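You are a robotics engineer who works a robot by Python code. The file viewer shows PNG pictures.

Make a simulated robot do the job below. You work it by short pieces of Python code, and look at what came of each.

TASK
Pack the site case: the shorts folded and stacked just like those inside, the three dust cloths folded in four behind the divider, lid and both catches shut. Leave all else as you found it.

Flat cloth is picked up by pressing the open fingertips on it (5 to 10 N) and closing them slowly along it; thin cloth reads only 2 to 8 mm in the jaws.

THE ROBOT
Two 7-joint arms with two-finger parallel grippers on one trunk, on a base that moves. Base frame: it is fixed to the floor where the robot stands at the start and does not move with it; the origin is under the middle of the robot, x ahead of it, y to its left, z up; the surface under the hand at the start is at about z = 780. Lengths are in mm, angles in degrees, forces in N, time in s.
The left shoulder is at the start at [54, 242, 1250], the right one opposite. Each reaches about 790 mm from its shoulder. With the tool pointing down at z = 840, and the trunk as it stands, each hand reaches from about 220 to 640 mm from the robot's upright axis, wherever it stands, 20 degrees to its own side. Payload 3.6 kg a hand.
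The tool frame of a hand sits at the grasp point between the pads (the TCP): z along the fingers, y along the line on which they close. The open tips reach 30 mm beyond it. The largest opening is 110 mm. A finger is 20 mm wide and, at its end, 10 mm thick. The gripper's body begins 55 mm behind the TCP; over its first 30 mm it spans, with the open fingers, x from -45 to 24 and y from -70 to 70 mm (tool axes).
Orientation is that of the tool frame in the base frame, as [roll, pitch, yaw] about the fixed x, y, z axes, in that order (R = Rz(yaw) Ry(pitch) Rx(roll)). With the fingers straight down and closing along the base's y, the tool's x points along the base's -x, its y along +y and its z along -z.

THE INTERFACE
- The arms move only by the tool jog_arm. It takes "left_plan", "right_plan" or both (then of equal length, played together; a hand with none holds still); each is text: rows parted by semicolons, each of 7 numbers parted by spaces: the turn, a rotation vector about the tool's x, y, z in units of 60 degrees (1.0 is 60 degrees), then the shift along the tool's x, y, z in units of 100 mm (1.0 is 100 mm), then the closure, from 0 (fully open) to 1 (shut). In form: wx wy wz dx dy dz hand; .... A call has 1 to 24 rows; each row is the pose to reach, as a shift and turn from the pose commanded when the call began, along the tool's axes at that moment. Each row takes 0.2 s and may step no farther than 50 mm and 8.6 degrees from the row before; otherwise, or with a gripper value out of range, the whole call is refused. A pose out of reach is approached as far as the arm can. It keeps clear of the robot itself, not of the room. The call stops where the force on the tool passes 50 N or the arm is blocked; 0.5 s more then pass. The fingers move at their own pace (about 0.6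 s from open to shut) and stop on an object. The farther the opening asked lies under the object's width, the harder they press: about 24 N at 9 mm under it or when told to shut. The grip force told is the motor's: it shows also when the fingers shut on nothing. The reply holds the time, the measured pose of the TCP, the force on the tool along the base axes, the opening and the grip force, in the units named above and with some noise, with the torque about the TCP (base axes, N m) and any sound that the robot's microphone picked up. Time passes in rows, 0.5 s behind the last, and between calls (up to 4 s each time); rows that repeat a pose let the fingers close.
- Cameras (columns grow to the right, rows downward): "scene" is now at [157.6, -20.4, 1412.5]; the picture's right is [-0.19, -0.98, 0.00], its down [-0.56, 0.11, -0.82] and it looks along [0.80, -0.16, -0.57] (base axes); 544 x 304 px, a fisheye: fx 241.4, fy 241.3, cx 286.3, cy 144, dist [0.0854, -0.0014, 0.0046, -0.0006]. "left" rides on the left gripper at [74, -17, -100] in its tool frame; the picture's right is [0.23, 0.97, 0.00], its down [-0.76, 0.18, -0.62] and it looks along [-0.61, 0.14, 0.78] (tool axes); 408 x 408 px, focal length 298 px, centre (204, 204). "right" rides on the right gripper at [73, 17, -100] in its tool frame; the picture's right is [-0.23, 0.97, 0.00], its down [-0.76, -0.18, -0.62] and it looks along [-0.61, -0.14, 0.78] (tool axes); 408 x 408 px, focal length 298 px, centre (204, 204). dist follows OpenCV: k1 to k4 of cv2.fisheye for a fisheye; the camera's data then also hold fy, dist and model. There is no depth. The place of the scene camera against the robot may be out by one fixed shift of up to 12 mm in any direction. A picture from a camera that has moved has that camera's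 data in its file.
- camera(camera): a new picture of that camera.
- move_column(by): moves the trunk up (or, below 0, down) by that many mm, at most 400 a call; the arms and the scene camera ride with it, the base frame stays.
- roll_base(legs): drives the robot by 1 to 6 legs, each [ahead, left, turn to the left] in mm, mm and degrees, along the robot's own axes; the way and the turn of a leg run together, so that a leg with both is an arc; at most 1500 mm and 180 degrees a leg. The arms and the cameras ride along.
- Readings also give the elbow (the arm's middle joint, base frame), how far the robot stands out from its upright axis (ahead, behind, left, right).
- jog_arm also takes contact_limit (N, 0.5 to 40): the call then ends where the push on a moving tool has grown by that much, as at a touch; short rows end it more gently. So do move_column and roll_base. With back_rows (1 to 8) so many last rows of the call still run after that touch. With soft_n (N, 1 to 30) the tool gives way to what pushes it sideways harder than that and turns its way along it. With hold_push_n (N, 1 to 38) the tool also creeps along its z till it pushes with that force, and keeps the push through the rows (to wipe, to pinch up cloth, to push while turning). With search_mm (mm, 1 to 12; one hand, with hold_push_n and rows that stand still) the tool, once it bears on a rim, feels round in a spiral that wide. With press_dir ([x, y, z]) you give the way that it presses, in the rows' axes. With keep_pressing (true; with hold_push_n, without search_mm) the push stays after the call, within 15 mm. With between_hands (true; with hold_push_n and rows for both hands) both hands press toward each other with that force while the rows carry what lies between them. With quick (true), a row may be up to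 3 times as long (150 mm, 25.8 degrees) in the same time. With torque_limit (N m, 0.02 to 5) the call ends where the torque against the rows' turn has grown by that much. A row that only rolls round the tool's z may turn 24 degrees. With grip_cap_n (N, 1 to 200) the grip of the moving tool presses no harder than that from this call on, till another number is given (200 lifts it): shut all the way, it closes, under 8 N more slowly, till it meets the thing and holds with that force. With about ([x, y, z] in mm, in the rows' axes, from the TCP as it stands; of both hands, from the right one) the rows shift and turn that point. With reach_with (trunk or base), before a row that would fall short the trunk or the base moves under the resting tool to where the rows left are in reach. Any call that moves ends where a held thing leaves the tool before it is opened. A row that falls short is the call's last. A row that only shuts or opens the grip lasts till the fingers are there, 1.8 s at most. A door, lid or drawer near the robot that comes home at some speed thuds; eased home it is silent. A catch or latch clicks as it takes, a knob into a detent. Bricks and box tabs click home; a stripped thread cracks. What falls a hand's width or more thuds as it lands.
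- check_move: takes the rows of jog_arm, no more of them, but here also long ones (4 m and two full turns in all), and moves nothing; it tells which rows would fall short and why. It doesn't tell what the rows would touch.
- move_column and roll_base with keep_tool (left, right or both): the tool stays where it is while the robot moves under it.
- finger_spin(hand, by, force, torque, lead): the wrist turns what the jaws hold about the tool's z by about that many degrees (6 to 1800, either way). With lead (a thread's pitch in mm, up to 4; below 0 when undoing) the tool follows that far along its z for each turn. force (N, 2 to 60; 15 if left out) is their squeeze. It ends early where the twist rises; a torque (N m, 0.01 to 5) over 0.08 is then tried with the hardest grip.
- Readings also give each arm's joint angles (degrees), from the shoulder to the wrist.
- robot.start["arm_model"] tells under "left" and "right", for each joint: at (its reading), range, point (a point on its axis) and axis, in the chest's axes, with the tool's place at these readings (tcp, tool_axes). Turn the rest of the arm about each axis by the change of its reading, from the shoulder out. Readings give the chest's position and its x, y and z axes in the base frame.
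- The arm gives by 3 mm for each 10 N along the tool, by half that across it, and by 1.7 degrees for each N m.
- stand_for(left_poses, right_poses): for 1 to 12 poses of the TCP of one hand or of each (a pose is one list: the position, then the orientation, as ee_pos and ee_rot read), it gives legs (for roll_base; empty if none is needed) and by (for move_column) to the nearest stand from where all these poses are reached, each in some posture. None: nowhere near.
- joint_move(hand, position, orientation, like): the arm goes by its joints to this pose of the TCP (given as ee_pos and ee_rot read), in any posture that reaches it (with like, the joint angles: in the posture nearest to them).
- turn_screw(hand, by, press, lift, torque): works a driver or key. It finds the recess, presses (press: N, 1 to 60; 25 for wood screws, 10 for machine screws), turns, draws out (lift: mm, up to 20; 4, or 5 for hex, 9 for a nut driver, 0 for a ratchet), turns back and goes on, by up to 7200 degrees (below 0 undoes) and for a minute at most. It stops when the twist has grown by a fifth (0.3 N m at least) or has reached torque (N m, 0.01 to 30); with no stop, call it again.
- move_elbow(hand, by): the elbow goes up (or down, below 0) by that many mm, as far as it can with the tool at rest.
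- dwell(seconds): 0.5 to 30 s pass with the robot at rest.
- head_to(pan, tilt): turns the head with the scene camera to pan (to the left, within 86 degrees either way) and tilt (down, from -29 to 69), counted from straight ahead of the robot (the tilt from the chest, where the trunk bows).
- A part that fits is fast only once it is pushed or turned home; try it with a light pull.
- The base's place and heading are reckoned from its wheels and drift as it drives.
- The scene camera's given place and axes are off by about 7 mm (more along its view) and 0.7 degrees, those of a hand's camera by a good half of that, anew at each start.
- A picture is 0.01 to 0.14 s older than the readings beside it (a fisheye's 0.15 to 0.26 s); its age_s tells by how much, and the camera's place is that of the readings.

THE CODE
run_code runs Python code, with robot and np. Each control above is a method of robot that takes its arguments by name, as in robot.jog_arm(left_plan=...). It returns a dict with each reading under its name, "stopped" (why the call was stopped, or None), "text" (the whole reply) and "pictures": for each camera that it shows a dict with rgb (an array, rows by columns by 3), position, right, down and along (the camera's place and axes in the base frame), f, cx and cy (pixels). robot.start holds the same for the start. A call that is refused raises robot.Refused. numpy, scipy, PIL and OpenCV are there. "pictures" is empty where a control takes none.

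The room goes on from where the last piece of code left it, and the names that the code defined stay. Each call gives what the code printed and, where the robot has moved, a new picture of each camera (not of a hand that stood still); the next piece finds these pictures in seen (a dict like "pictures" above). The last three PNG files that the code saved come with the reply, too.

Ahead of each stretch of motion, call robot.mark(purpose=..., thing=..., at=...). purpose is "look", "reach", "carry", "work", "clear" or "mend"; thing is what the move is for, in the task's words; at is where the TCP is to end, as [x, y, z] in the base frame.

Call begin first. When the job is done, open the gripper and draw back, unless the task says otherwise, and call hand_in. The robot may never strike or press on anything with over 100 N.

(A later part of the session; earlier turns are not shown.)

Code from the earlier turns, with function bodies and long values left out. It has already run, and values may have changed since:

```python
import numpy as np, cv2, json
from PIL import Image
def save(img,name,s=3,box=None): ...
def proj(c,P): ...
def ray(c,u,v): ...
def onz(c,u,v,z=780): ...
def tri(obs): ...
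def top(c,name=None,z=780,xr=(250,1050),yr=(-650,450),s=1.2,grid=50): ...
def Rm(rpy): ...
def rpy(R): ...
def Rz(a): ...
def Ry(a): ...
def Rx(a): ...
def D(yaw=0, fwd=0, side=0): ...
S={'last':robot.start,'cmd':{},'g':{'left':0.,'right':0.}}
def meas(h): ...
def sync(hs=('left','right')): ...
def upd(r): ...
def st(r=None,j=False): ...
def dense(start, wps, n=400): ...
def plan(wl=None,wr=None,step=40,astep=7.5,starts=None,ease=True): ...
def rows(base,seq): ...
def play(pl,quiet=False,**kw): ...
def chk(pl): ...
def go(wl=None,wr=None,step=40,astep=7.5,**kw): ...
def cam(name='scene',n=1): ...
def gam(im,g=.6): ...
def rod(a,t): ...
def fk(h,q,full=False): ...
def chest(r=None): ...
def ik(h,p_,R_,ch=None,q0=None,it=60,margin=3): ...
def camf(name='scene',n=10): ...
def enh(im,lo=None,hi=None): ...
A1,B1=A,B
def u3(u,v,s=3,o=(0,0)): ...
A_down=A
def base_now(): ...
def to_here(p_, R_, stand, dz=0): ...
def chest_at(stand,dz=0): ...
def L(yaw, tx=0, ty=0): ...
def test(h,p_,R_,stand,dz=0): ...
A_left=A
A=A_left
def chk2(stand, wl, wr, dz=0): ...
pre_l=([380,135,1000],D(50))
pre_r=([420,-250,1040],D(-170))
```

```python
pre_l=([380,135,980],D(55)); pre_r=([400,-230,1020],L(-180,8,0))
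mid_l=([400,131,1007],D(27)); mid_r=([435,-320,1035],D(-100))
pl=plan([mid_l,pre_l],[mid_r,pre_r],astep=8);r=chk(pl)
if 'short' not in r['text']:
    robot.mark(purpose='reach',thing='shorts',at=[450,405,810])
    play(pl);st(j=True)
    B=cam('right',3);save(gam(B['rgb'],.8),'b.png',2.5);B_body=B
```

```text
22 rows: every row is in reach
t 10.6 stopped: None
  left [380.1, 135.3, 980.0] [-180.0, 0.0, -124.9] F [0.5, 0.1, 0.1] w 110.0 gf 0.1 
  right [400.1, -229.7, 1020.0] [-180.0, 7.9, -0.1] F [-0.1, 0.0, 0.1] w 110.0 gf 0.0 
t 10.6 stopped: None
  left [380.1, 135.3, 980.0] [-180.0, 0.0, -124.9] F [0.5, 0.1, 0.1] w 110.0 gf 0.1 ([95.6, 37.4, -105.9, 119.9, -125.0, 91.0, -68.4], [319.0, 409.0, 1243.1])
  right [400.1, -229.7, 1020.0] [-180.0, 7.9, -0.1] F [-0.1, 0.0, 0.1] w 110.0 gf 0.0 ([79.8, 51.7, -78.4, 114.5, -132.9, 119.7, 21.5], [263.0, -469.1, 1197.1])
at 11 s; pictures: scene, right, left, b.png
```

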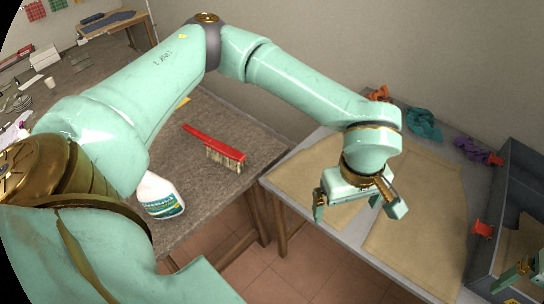

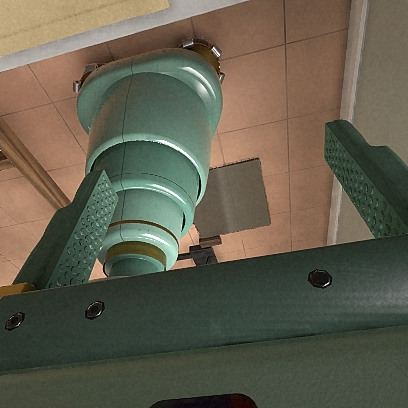

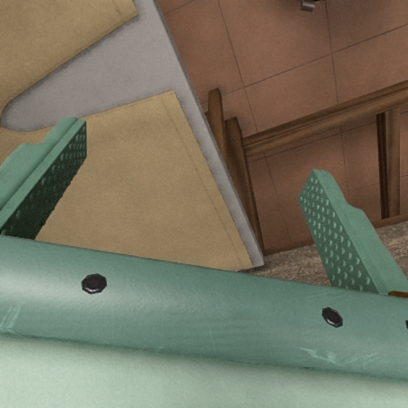

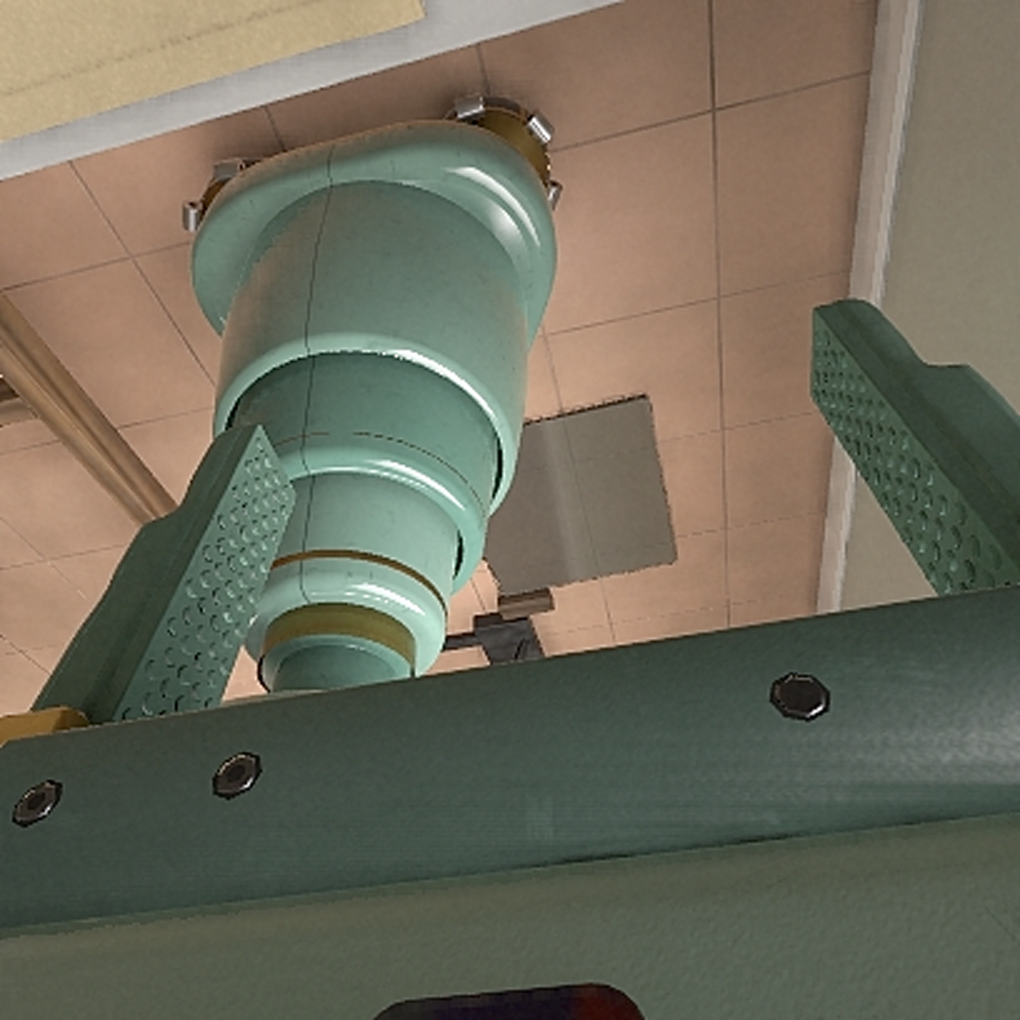

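```python
B=B_body;o=B['position']
def axisdist(u,v):
    r=ray(B,*u3(u,v,2.5)); t=-(o[:2]@r[:2])/(r[:2]@r[:2]); return (o+r*t).round()
for pr in [((192,265),(556,250)),((214,420),(522,440)),((275,480),(487,520)),((268,575),(452,590)),((245,630),(446,630)),((265,670),(414,670))]:
    a,b=axisdist(*pr[0]),axisdist(*pr[1]);print(a,b,np.linalg.norm((a-b)[:2])/2,((a+b)/2).round())
for nm,uv in dict(w1=(500,98),w1b=(550,125),w2=(225,162),w2b=(185,215),front=(330,143)).items(): print(nm,[onz(B,*u3(*uv,2.5),z).round() for z in (60,150)])
print('hem R',onz(B,*u3(427,17,2.5)))
c=cam('left',4);c['rgb']=gam(c['rgb'],.8);top(c,'t.png',xr=(350,700),yr=(0,480),s=2.5)
```

```text
[182. 143. 375.] [ -10. -226.  154.] 207.9813693579307 [ 86. -42. 264.]
[107. 113. 550.] [ -27. -159.  508.] 151.60804727981954 [ 40. -23. 529.]
[ 51.  70. 587.] [ -30. -119.  613.] 102.81293692916276 [ 10. -24. 600.]
[ 41.  59. 698.] [-27. -86. 694.] 80.07652589866771 [  7. -14. 696.]
[ 46.  65. 757.] [-26. -82. 737.] 81.84283719422244 [ 10.  -8. 747.]
[ 31.  48. 789.] [-21. -57. 776.] 58.58540773947041 [  5.  -4. 782.]
w1 [array([ 164., -192.,   60.]), array([ 192., -197.,  150.])]
w1b [array([ 116., -249.,   60.]), array([ 148., -248.,  150.])]
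w2 [array([175., 188.,  60.]), array([202., 151., 150.])]
w2b [array([122., 279.,  60.]), array([153., 234., 150.])]
front [array([164.,  42.,  60.]), array([192.,  17., 150.])]
hem R [ 419.32452294 -209.65739721  780.        ]
at 11 s; pictures: t.png
```

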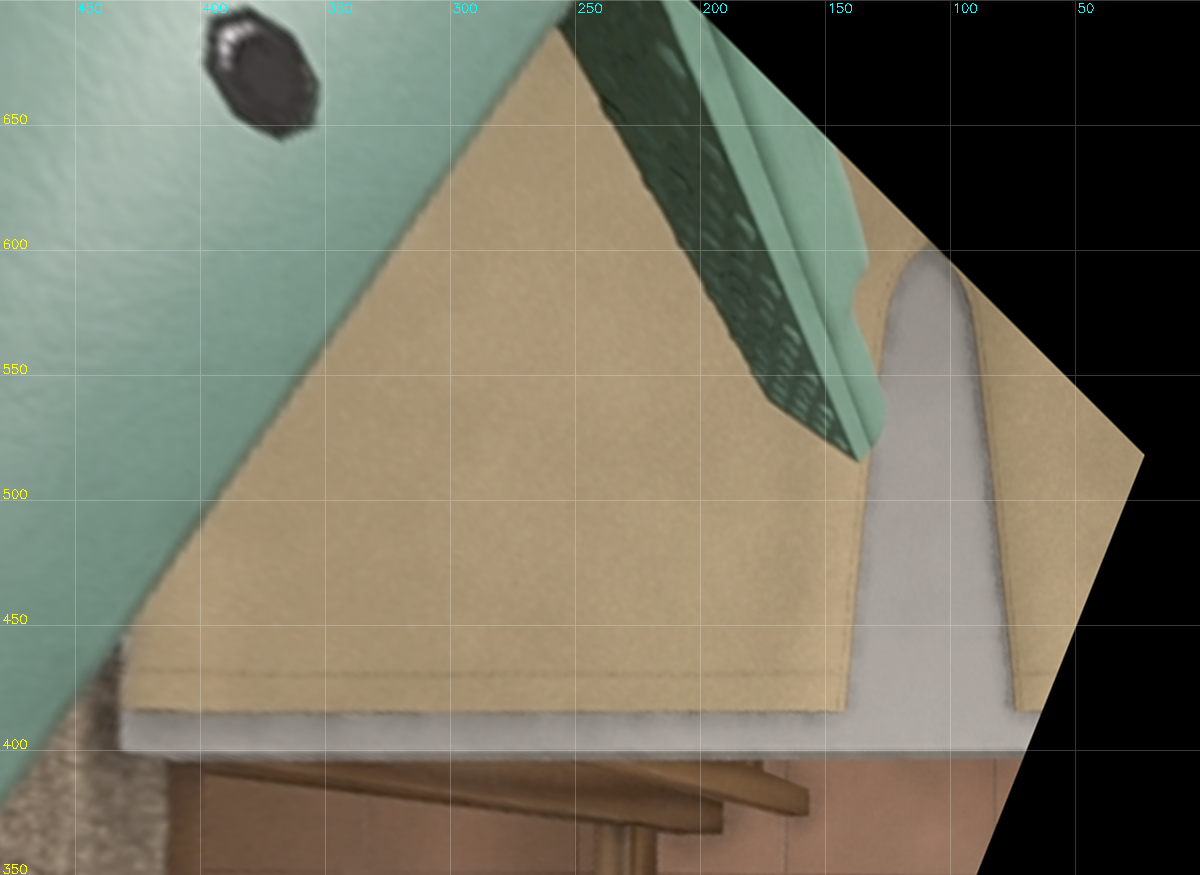

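```python
def leg_to(x,y,hd):
    b,h0=base_now(); th=hd-h0; d=Rz(-h0-th/2)@np.array([x-b[0],y-b[1],0]); k=np.sinc(np.radians(th/2)/np.pi)
    return [float(d[0]/k),float(d[1]/k),float(th)]
def drive(x,y,hd,**kw):
    b0,h0=base_now(); old=dict(S['cmd'])
    r=upd(robot.roll_base(legs=[leg_to(x,y,hd)],**kw)); sync(); print('base',r['robot x, y, heading'],r['chest position']); st(r); return r
robot.mark(purpose='reach',thing='shorts',at=[450,410,810])
drive(210,100,30)
upd(robot.head_to(pan=-15,tilt=48))
A=cam('scene',4);save(gam(A['rgb'],.8),'a.png',3);top(A,'t.png',xr=(350,1200),yr=(-400,550),s=1.2)
```

```text
base [215.3, 101.4, 29.3] [244.5, 118.7, 1251.6]
t 14.0 stopped: None
  left [479.6, 405.4, 980.1] [-180.0, 0.0, -95.6] F [-0.2, -0.1, -0.2] w 110.0 gf 0.1 
  right [675.8, 97.2, 1020.1] [180.0, 7.9, 29.4] F [-0.4, 0.0, -0.2] w 110.0 gf 0.2
at 16 s; pictures: scene, right, left, a.png, t.png
```

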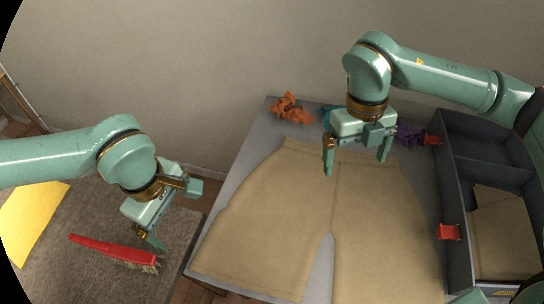

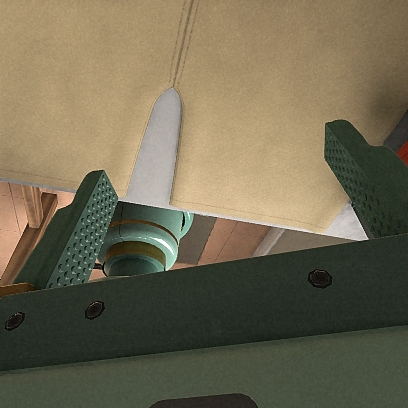

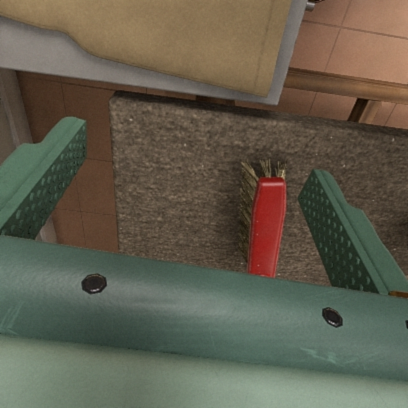

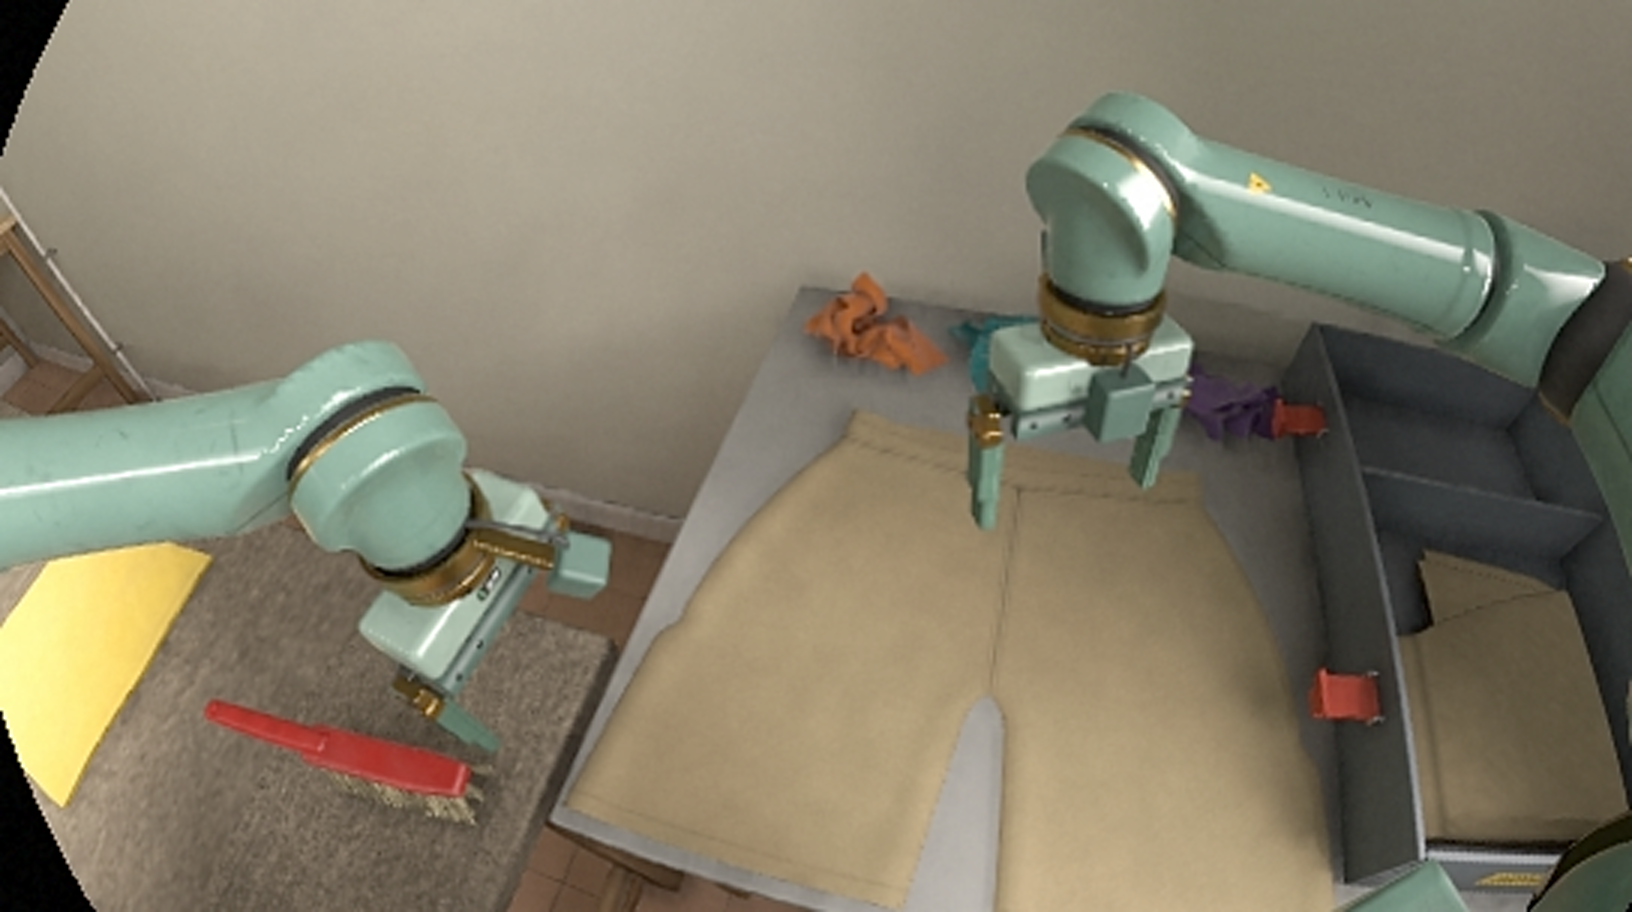

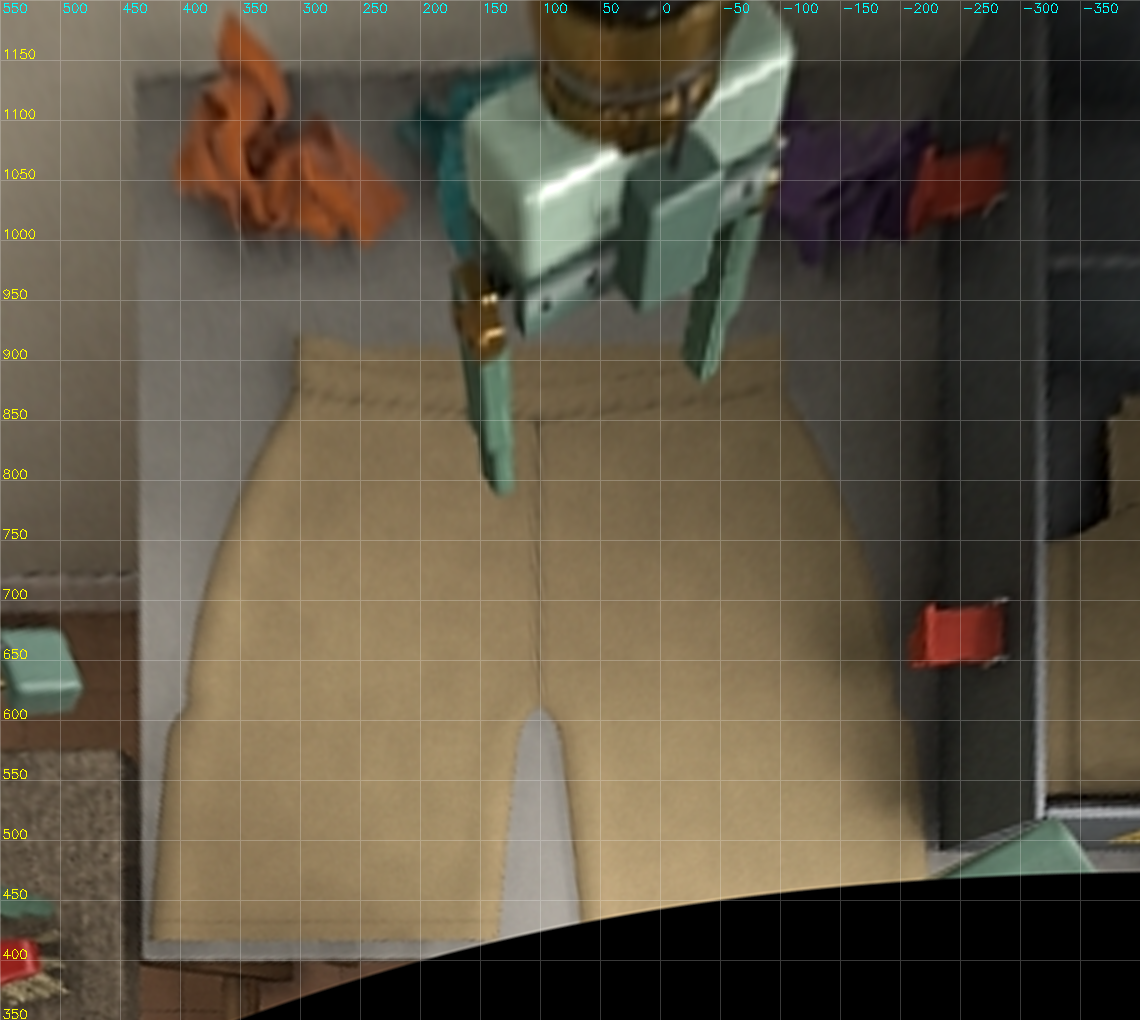

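```python
G=lambda w:1-w/110.
RL=L(90);RR=L(-172,-33,-4)
pl=plan([([460,410,910],L(88),G(70)),([448,412,850],RL,G(42))],[([810,225,950],L(-162,-16,-2),G(70)),([880,270,850],RR,G(42))],step=35);r=chk(pl)
if 'short' not in r['text']:
    robot.mark(purpose='reach',thing='shorts',at=[448,412,810])
    play(pl,quiet=True);st(j=True)
    c=cam('left',3);top(c,'t1.png',xr=(380,560),yr=(320,480),s=4,grid=20)
    c=cam('right',3);top(c,'t2.png',xr=(800,1000),yr=(160,380),s=4,grid=20)
```

```text
11 rows: every row is in reach
t 18.4 stopped: None
  left [448.3, 412.4, 849.7] [179.9, 0.0, -90.3] F [-0.1, -0.1, -0.1] w 42.1 gf 0.1 ([79.2, 37.8, -112.6, 113.9, -139.3, 79.1, -57.8], [278.1, 610.0, 1165.0])
  right [879.6, 269.8, 849.5] [179.1, -33.2, 8.4] F [0.0, -0.1, -0.1] w 42.1 gf 0.0 ([75.6, 11.6, -103.7, 46.9, -146.6, 61.5, 63.1], [651.1, 30.0, 1137.2])
at 18 s; pictures: scene, right, left, t1.png, t2.png
```

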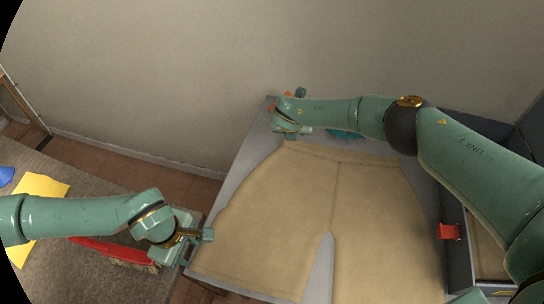

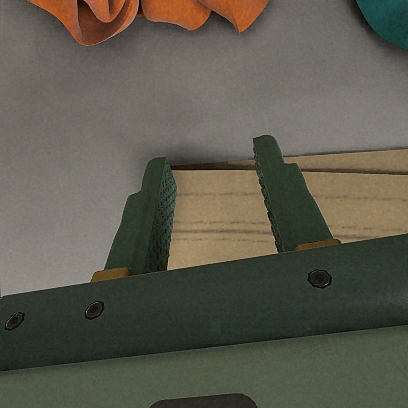

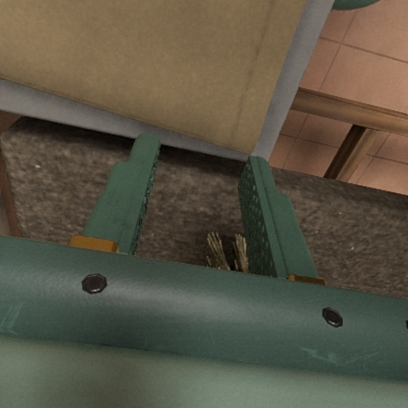

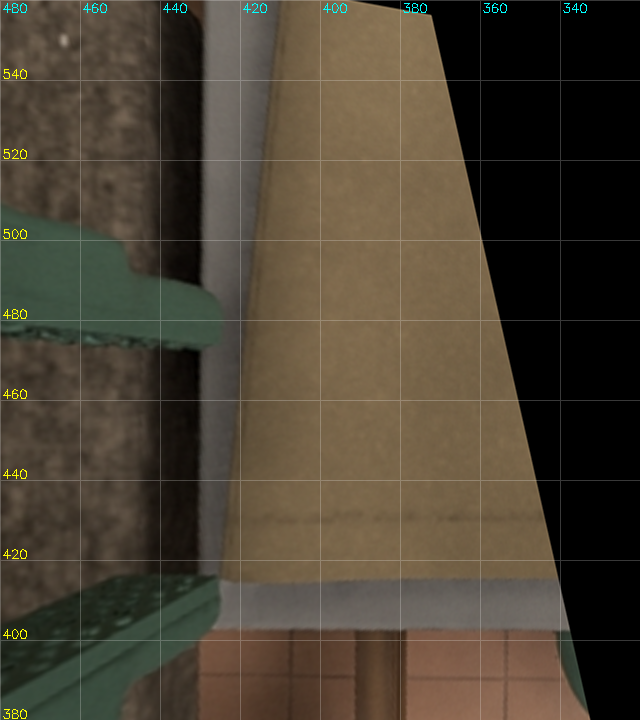

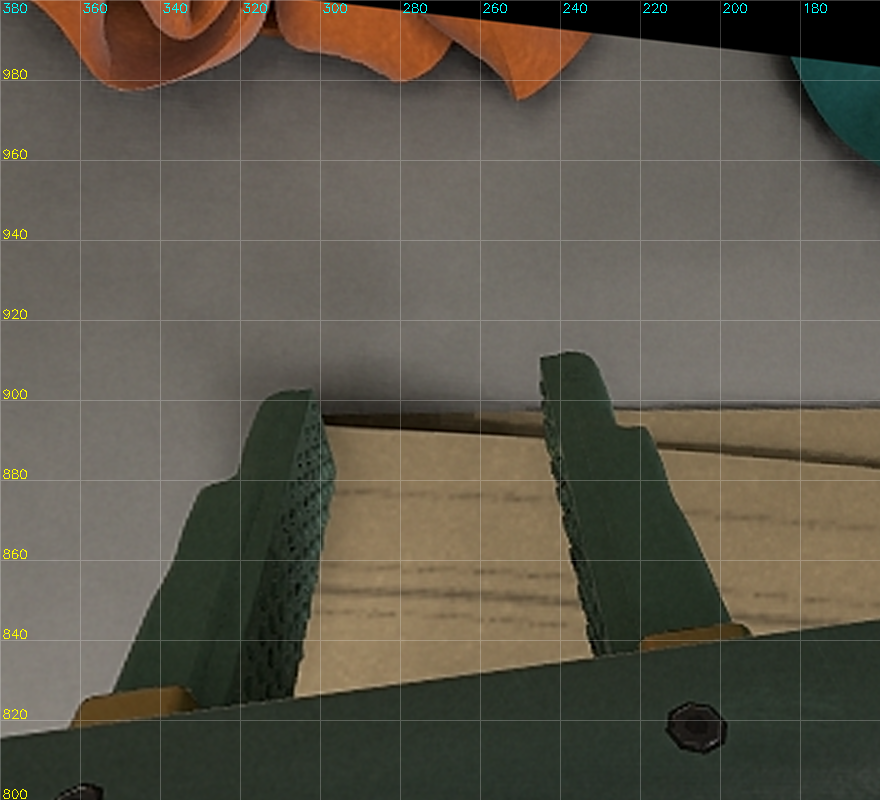

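```python
def overlay(h,c,w,name,s=3):
    p_,R_=meas(h); im=cv2.resize(np.ascontiguousarray(gam(c['rgb'],.6)),None,fx=s,fy=s,interpolation=cv2.INTER_CUBIC)
    for sx in (-10,10):
        for sy in (-1,1):
            for z in (30,0):
                uv=proj(c,p_+R_@[sx,sy*w/2,z]); cv2.circle(im,(int((uv[0]+.5)*s),int((uv[1]+.5)*s)),3,(255,0,0) if z else (0,0,255),-1)
    Image.fromarray(im[250:850,200:1100]).save(name)
overlay('left',cam('left',3),42.1,'l.png');overlay('right',cam('right',3),42.1,'r.png')
```

```text
at 18 s; pictures: l.png, r.png
```

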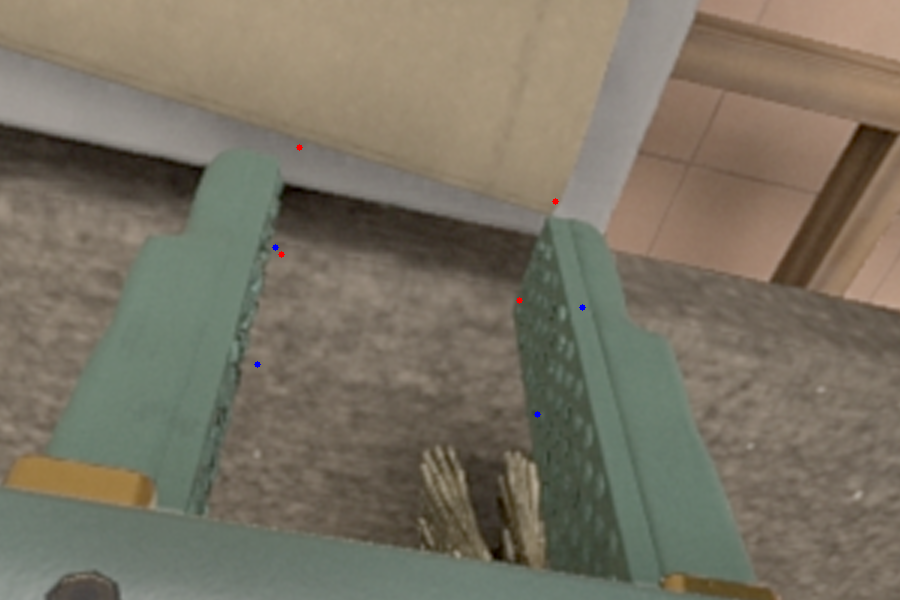

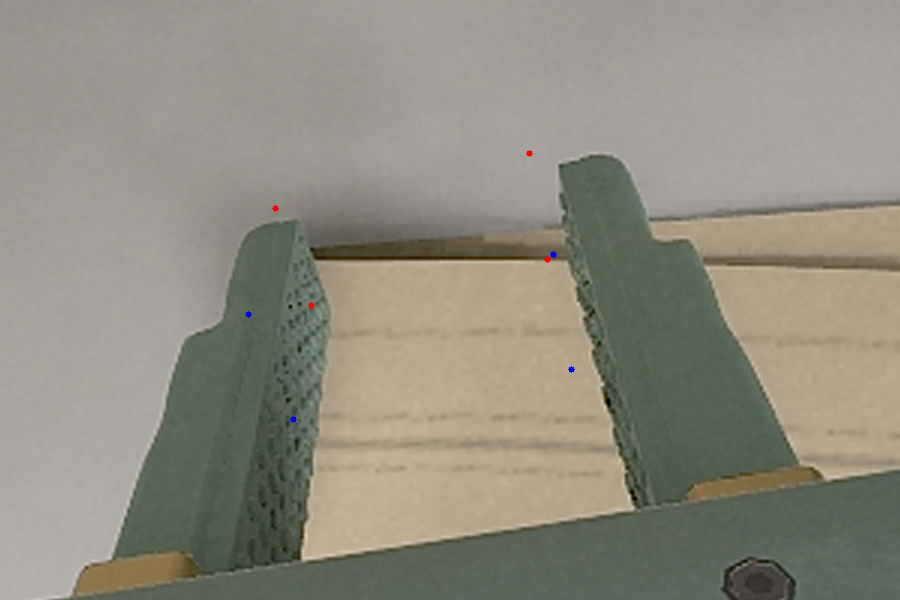

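```python
def fixcam(c,h):
    c=dict(c); dx,dy={'left':(-4,4.7),'right':(8.5,4)}[h]
    c['position']=np.array(c['position'])-0.75*(dx*np.array(c['right'])+dy*np.array(c['down']))*145/298
    c['cx']=c['cx']+.25*dx;c['cy']=c['cy']+.25*dy; return c
def hc(h,n=3): return fixcam(cam(h,n),h)
def pinch(hs,w0,shift=None,force=7,wait=5,n=9,press=None):
    # hs: hands; shift: {hand: base-frame shift of the TCP while closing}
    pl={}
    for h in hs:
        p_,R_=S['cmd'][h]; sh=np.array((shift or {}).get(h,[0,0,0]),float)
        pl[h]=[(p_,R_,G(w0))]*wait+[(p_+sh*(i+1)/n,R_,G(w0*(1-(i+1)/n))) for i in range(n)]+[(p_+sh,R_,1.)]
    kw={}
    if press is not None: kw['press_dir']=[float(v) for v in S['cmd'][hs[0]][1].T@np.array(press,float)]
    return play(pl,hold_push_n=force,**kw)
robot.mark(purpose='reach',thing='shorts',at=[447,404,812])
go([([447,404,826],RL)],[([873,271,827],RR)],contact_limit=4)
if not S['bad']:
    pinch(['left'],42,{'left':[16,0,0]})
    save(gam(cam('left',2)['rgb'],.7),'l.png',2.5)
```

```text
t 19.9 stopped: None
  left [447.0, 404.1, 825.6] [179.9, 0.0, -89.9] F [-0.2, -0.1, 0.0] w 42.1 gf 0.0 
  right [872.8, 271.0, 826.6] [179.1, -33.3, 8.4] F [-0.2, -0.1, -0.4] w 42.1 gf 0.1 
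t 23.0 stopped: None
  left [462.7, 403.6, 810.6] [179.8, -0.4, -89.8] F [-1.7, -0.4, 6.6] w 1.7 gf 23.5 
  right [872.7, 270.5, 826.9] [179.2, -33.3, 8.4] F [-0.2, -0.3, -0.4] w 42.1 gf 0.0
at 23 s; pictures: scene, right, left, l.png
```

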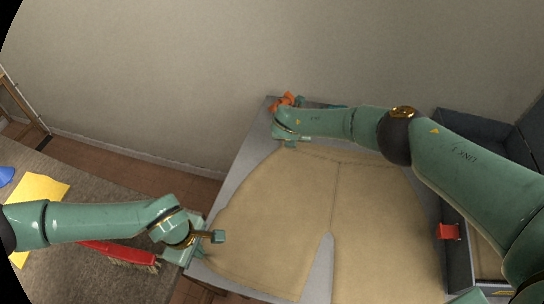

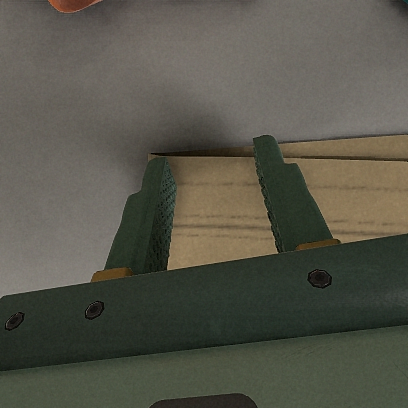

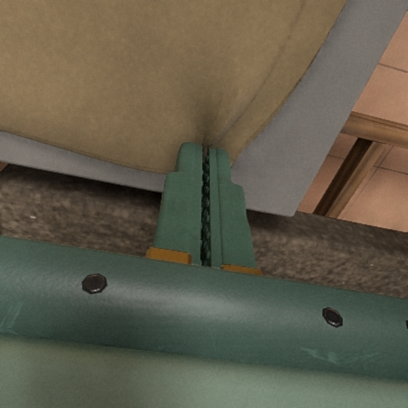

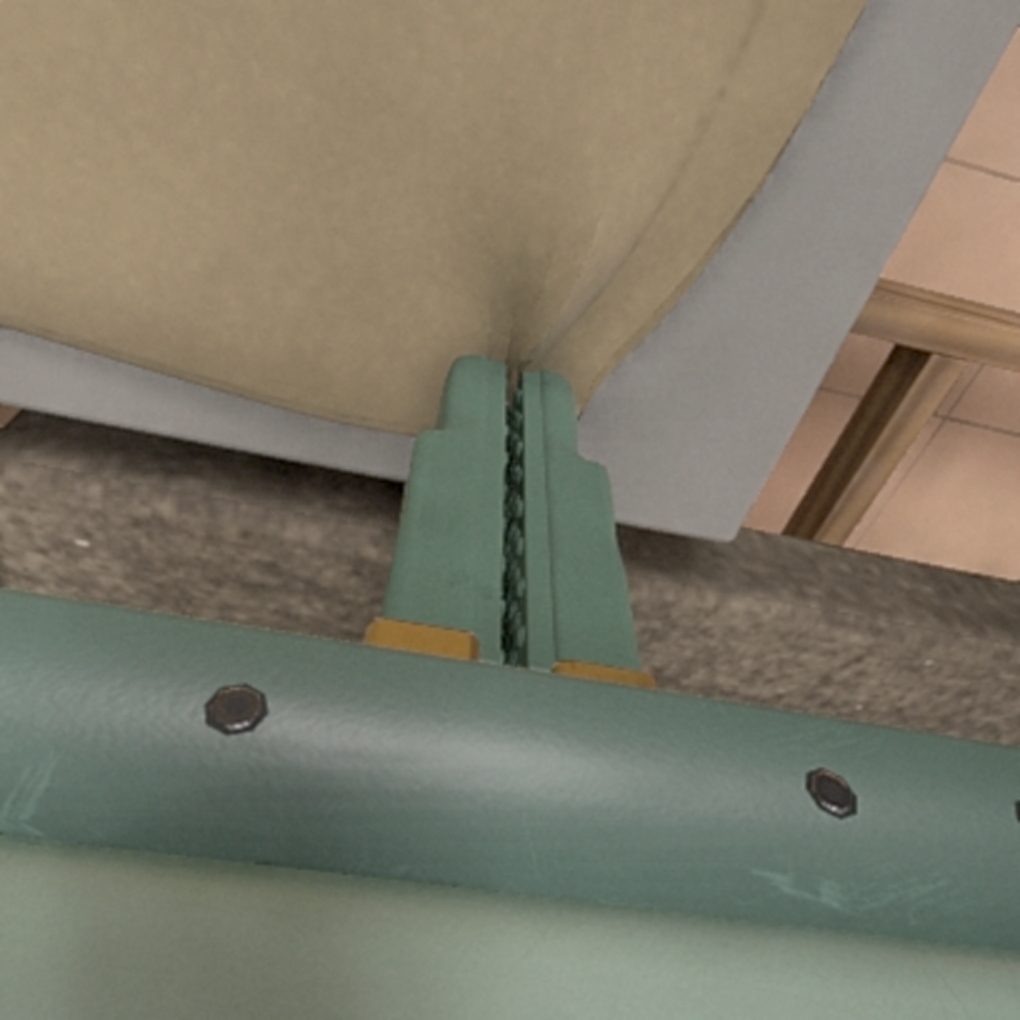

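```python
robot.mark(purpose='reach',thing='shorts',at=[873,256,811])
ax=S['cmd']['right'][1][:,1]; ax=ax*np.sign(-ax[1])
pinch(['right'],42,{'right':15*ax},press=[0,0,-1])
robot.mark(purpose='work',thing='shorts',at=[463,385,880])
pL=S['cmd']['left'][0];pR=S['cmd']['right'][0]
go([(pL+[0,-14,70],RL)],[(pR+[0,-10,50],RR)],step=25)
save(gam(cam('left',2)['rgb'],.7),'l.png',2);save(gam(cam('right',2)['rgb'],.7),'r.png',2);save(gam(cam('scene',3)['rgb'],.7),'a.png',3)
```

```text
t 26.2 stopped: None
  left [462.7, 403.6, 810.6] [179.9, -0.4, -89.8] F [-0.6, -0.3, 5.5] w 1.7 gf 23.7 
  right [873.7, 258.8, 815.2] [179.7, -33.5, 8.3] F [-1.4, 2.3, 7.5] w 8.3 gf 10.8 
t 27.4 stopped: None
  left [462.8, 389.7, 878.1] [-179.8, 0.3, -90.3] F [0.2, -0.1, -0.3] w 1.7 gf 24.0 
  right [875.2, 246.9, 862.7] [179.0, -33.1, 8.2] F [-1.2, 0.7, -0.6] w 7.8 gf 9.8
at 28 s; pictures: scene, right, left, l.png, r.png, a.png
```

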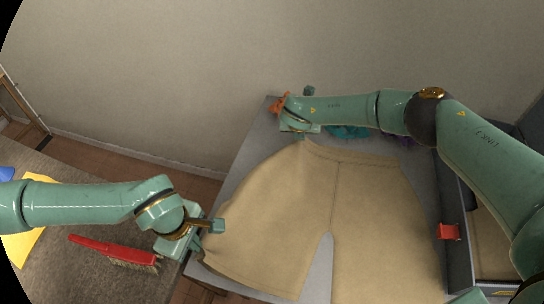

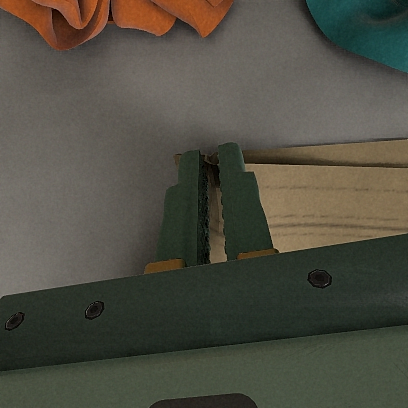

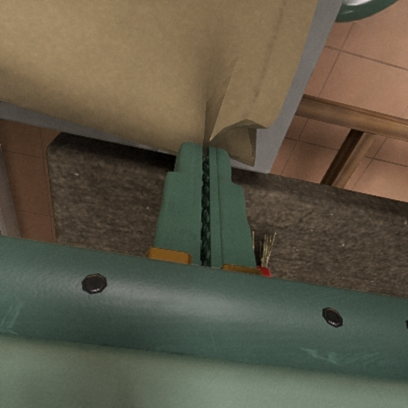

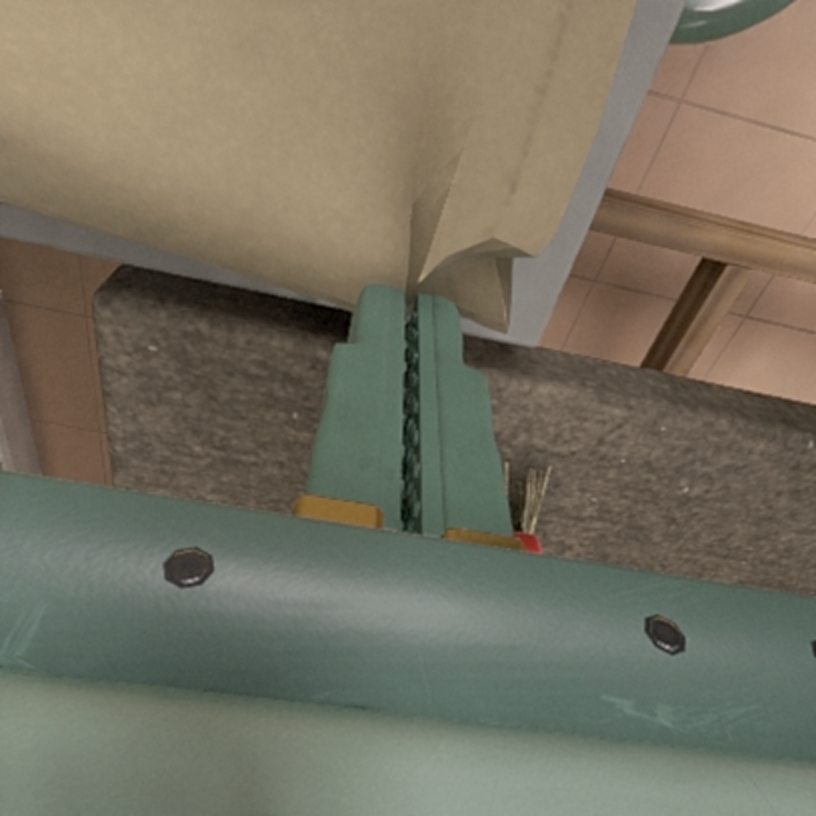

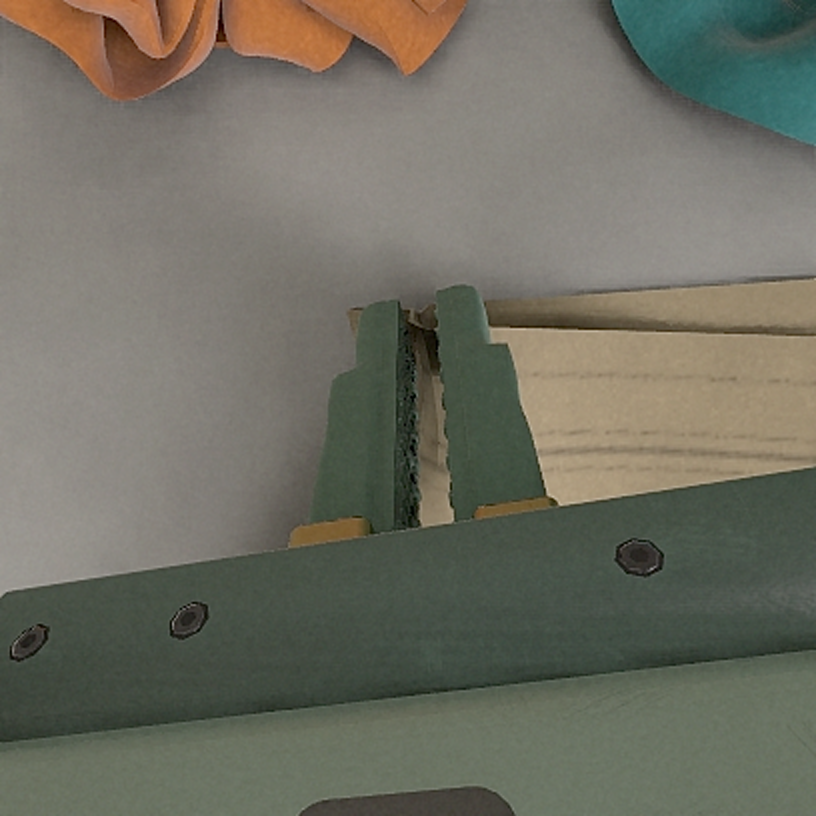

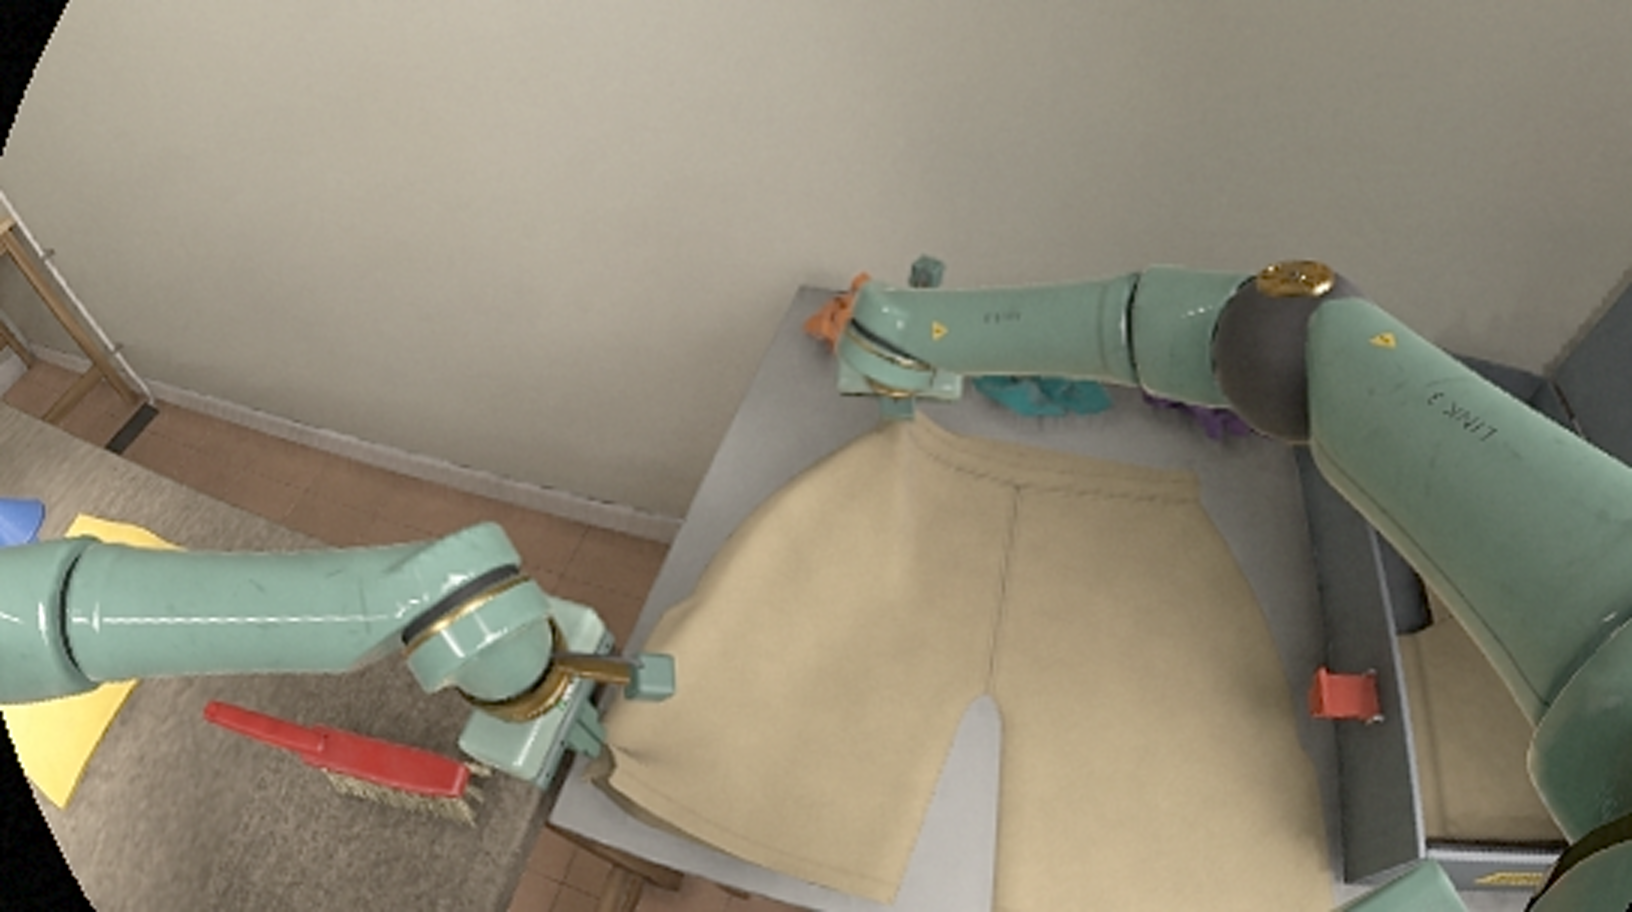

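```python
print(onz(fixcam(seen['right'],'right'),0,0))
yc=103
def arcL(a,k=.93): return [463,yc+298*k*np.cos(np.radians(a)),810+298*k*np.sin(np.radians(a))]
def arcR(a,k=.93): return [875,yc+152*k*np.cos(np.radians(a)),812+152*k*np.sin(np.radians(a))]
for stand in ([215,101,29.3],[210,-150,25],[210,-120,22],[215,-150,30]):
    print(stand)
    for a in (70,90,110,178):
        print(' ',a,'L',test('left',arcL(a),L(90,0,10),stand));print('     R',test('right',arcR(a),L(-165,-35,-14),stand))
chk(plan([(arcL(a),L(90,0,10*a/90)) for a in (40,65,90)],[(arcR(a),L(-168,-33,-4-8*a/90)) for a in (40,65,90)]))
```

```text
[1018.53037787  397.63318474  780.        ]
[215, 101, 29.3]
  70 L e0/0 reach 337 q[92, 10, -86, 123, -122, 103, -38] wrist[243, -9, 30] elbow[404, 513, 1232]
     R e0/0 reach 458 q[72, 47, -84, 92, -161, 70, 54] wrist[463, -265, -112] elbow[670, -157, 1158]
  90 L e0/0 reach 379 q[92, -9, -83, 113, -125, 107, -32] wrist[195, -92, 42] elbow[445, 422, 1235]
     R e0/0 reach 437 q[65, 55, -75, 98, -161, 71, 48] wrist[439, -307, -106] elbow[653, -202, 1152]
  110 L e22/6 reach 421 q[103, -20, -92, 103, -109, 84, -17] wrist[171, -150, 21] elbow[454, 360, 1283]
     R e0/0 reach 427 q[56, 61, -67, 101, -160, 67, 45] wrist[416, -349, -116] elbow[631, -239, 1147]
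  178 L e122/16 reach 512 q[32, -20, -97, 75, -161, 82, -48] wrist[144, -180, -264] elbow[318, 284, 995]
     R e0/0 reach 479 q[33, 61, -57, 86, -159, 41, 48] wrist[383, -430, -248] elbow[589, -265, 1103]
[210, -150, 25]
  70 L e0/0 reach 336 q[100, 57, -94, 123, -110, 99, -80] wrist[353, 237, 41] elbow[227, 398, 1263]
     R e31/0 reach 602 q[79, -19, -101, 6, -125, 51, 37] wrist[567, -16, -108] elbow[554, -113, 1165]
  90 L e0/0 reach 310 q[99, 44, -88, 129, -112, 100, -60] wrist[311, 151, 53] elbow[297, 373, 1264]
     R e0/0 reach 592 q[76, -4, -74, 33, -160, 65, 39] wrist[570, -46, -93] elbow[606, -176, 1153]
  110 L e0/0 reach 311 q[93, 26, -86, 129, -119, 101, -43] wrist[273, 66, 33] elbow[376, 317, 1241]
     R e0/0 reach 562 q[75, 10, -80, 54, -161, 69, 45] wrist[551, -90, -103] elbow[637, -243, 1142]
  178 L e0/0 reach 455 q[60, -7, -107, 93, -150, 86, -32] wrist[221, -100, -224] elbow[406, 137, 1064]
     R e0/0 reach 561 q[64, 19, -87, 54, -161, 50, 58] wrist[524, -174, -234] elbow[628, -303, 1090]
[210, -120, 22]
  70 L e0/0 reach 312 q[99, 58, -93, 129, -111, 98, -72] wrist[329, 230, 38] elbow[251, 428, 1261]
     R e23/1 reach 602 q[78, -20, -77, 5, -149, 51, 33] wrist[565, -11, -109] elbow[553, -97, 1171]
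  90 L e0/0 reach 295 q[97, 42, -87, 133, -113, 100, -52] wrist[292, 142, 52] elbow[331, 393, 1260]
     R e0/0 reach 584 q[75, -1, -75, 40, -161, 66, 39] wrist[561, -43, -94] elbow[610, -179, 1148]
  110 L e0/0 reach 305 q[92, 23, -85, 130, -121, 102, -36] wrist[258, 54, 32] elbow[410, 325, 1236]
     R e0/0 reach 556 q[74, 11, -80, 57, -161, 69, 44] wrist[543, -88, -104] elbow[632, -241, 1139]
  178 L e0/0 reach 465 q[59, -10, -107, 90, -151, 86, -29] wrist[214, -115, -225] elbow[420, 140, 1062]
     R e0/0 reach 558 q[63, 20, -85, 56, -161, 50, 54] wrist[521, -174, -235] elbow[617, -299, 1087]
[215, -150, 30]
  70 L e0/0 reach 353 q[100, 50, -94, 120, -110, 99, -82] wrist[368, 205, 42] elbow[221, 390, 1265]
     R e1/0 reach 603 q[78, -13, -70, 11, -157, 56, 37] wrist[583, -54, -100] elbow[582, -103, 1169]
  90 L e0/0 reach 327 q[99, 38, -88, 126, -111, 100, -63] wrist[319, 123, 54] elbow[286, 365, 1264]
     R e0/0 reach 567 q[76, 9, -81, 51, -160, 71, 48] wrist[560, -95, -94] elbow[650, -201, 1151]
  110 L e0/0 reach 326 q[94, 21, -87, 126, -118, 101, -46] wrist[273, 41, 33] elbow[360, 311, 1241]
     R e0/0 reach 538 q[76, 20, -85, 65, -160, 72, 53] wrist[536, -137, -105] elbow[670, -256, 1151]
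  178 L e0/0 reach 464 q[59, -11, -108, 91, -149, 86, -36] wrist[207, -117, -225] elbow[389, 133, 1064]
     R e0/0 reach 539 q[68, 28, -98, 65, -161, 51, 71] wrist[503, -218, -236] elbow[663, -309, 1112]
11 rows: left hand would fall short: row 10, 11 (row 10: the arm would meet the robot's body; short by 12.0 mm and 0.0 degrees; the last pose is in reach with the trunk moved by 50.0 mm; with reach_with the robot looks for a place from which the rows are in reach)
at 28 s; pictures: scene
```

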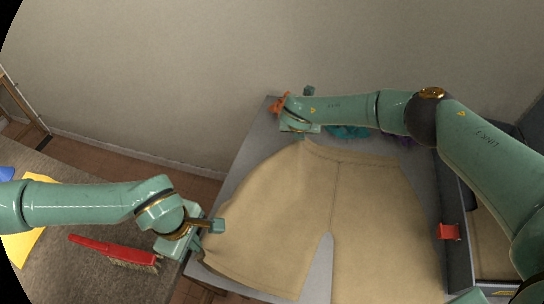

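```python
RR=L(-167,-34,-11)
pl=plan([([466,325,975],RL),([472,232,1052],RL)],[([873,185,925],L(-169,-33,-8)),([871,98,948],RR)],step=30);r=chk(pl)
if 'short' not in r['text']:
    robot.mark(purpose='work',thing='shorts',at=[472,232,1052])
    play(pl)
    if not S['bad']:
        robot.mark(purpose='work',thing='shorts',at=[475,-35,1052])
        drive(212,-158,27.5,keep_tool='right');st(j=True)
        A=cam('scene',3);save(gam(A['rgb'],.7),'a.png',3)
```

```text
9 rows: every row is in reach
t 30.0 stopped: None
  left [471.2, 230.6, 1048.8] [-179.8, 0.6, -90.3] F [0.6, -0.2, -0.7] w 1.7 gf 23.8 
  right [871.4, 96.0, 946.6] [-177.1, -35.0, 12.0] F [-1.0, 0.2, -0.4] w 7.9 gf 10.0 
base [212.5, -159.5, 27.8] [245.1, -145.9, 1251.9]
t 35.9 stopped: None
  left [473.9, -40.6, 1048.3] [-179.8, 0.6, -91.8] F [0.9, 0.7, -0.9] w 1.7 gf 23.8 
  right [873.2, 94.8, 945.7] [-176.9, -35.3, 12.1] F [-1.4, 0.0, 0.2] w 7.9 gf 9.7 
t 35.9 stopped: None
  left [473.9, -40.6, 1048.3] [-179.8, 0.6, -91.8] F [0.9, 0.7, -0.9] w 1.7 gf 23.8 ([97.5, 9.1, -93.9, 121.5, -123.3, 104.5, -40.1], [416.1, 240.1, 1260.1])
  right [873.2, 94.8, 945.7] [-176.9, -35.3, 12.1] F [-1.4, 0.0, 0.2] w 7.9 gf 9.7 ([82.8, -0.8, -99.0, 36.1, -139.9, 63.2, 50.1], [627.1, -181.1, 1178.0])
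at 36 s; pictures: scene, right, left, a.png
```

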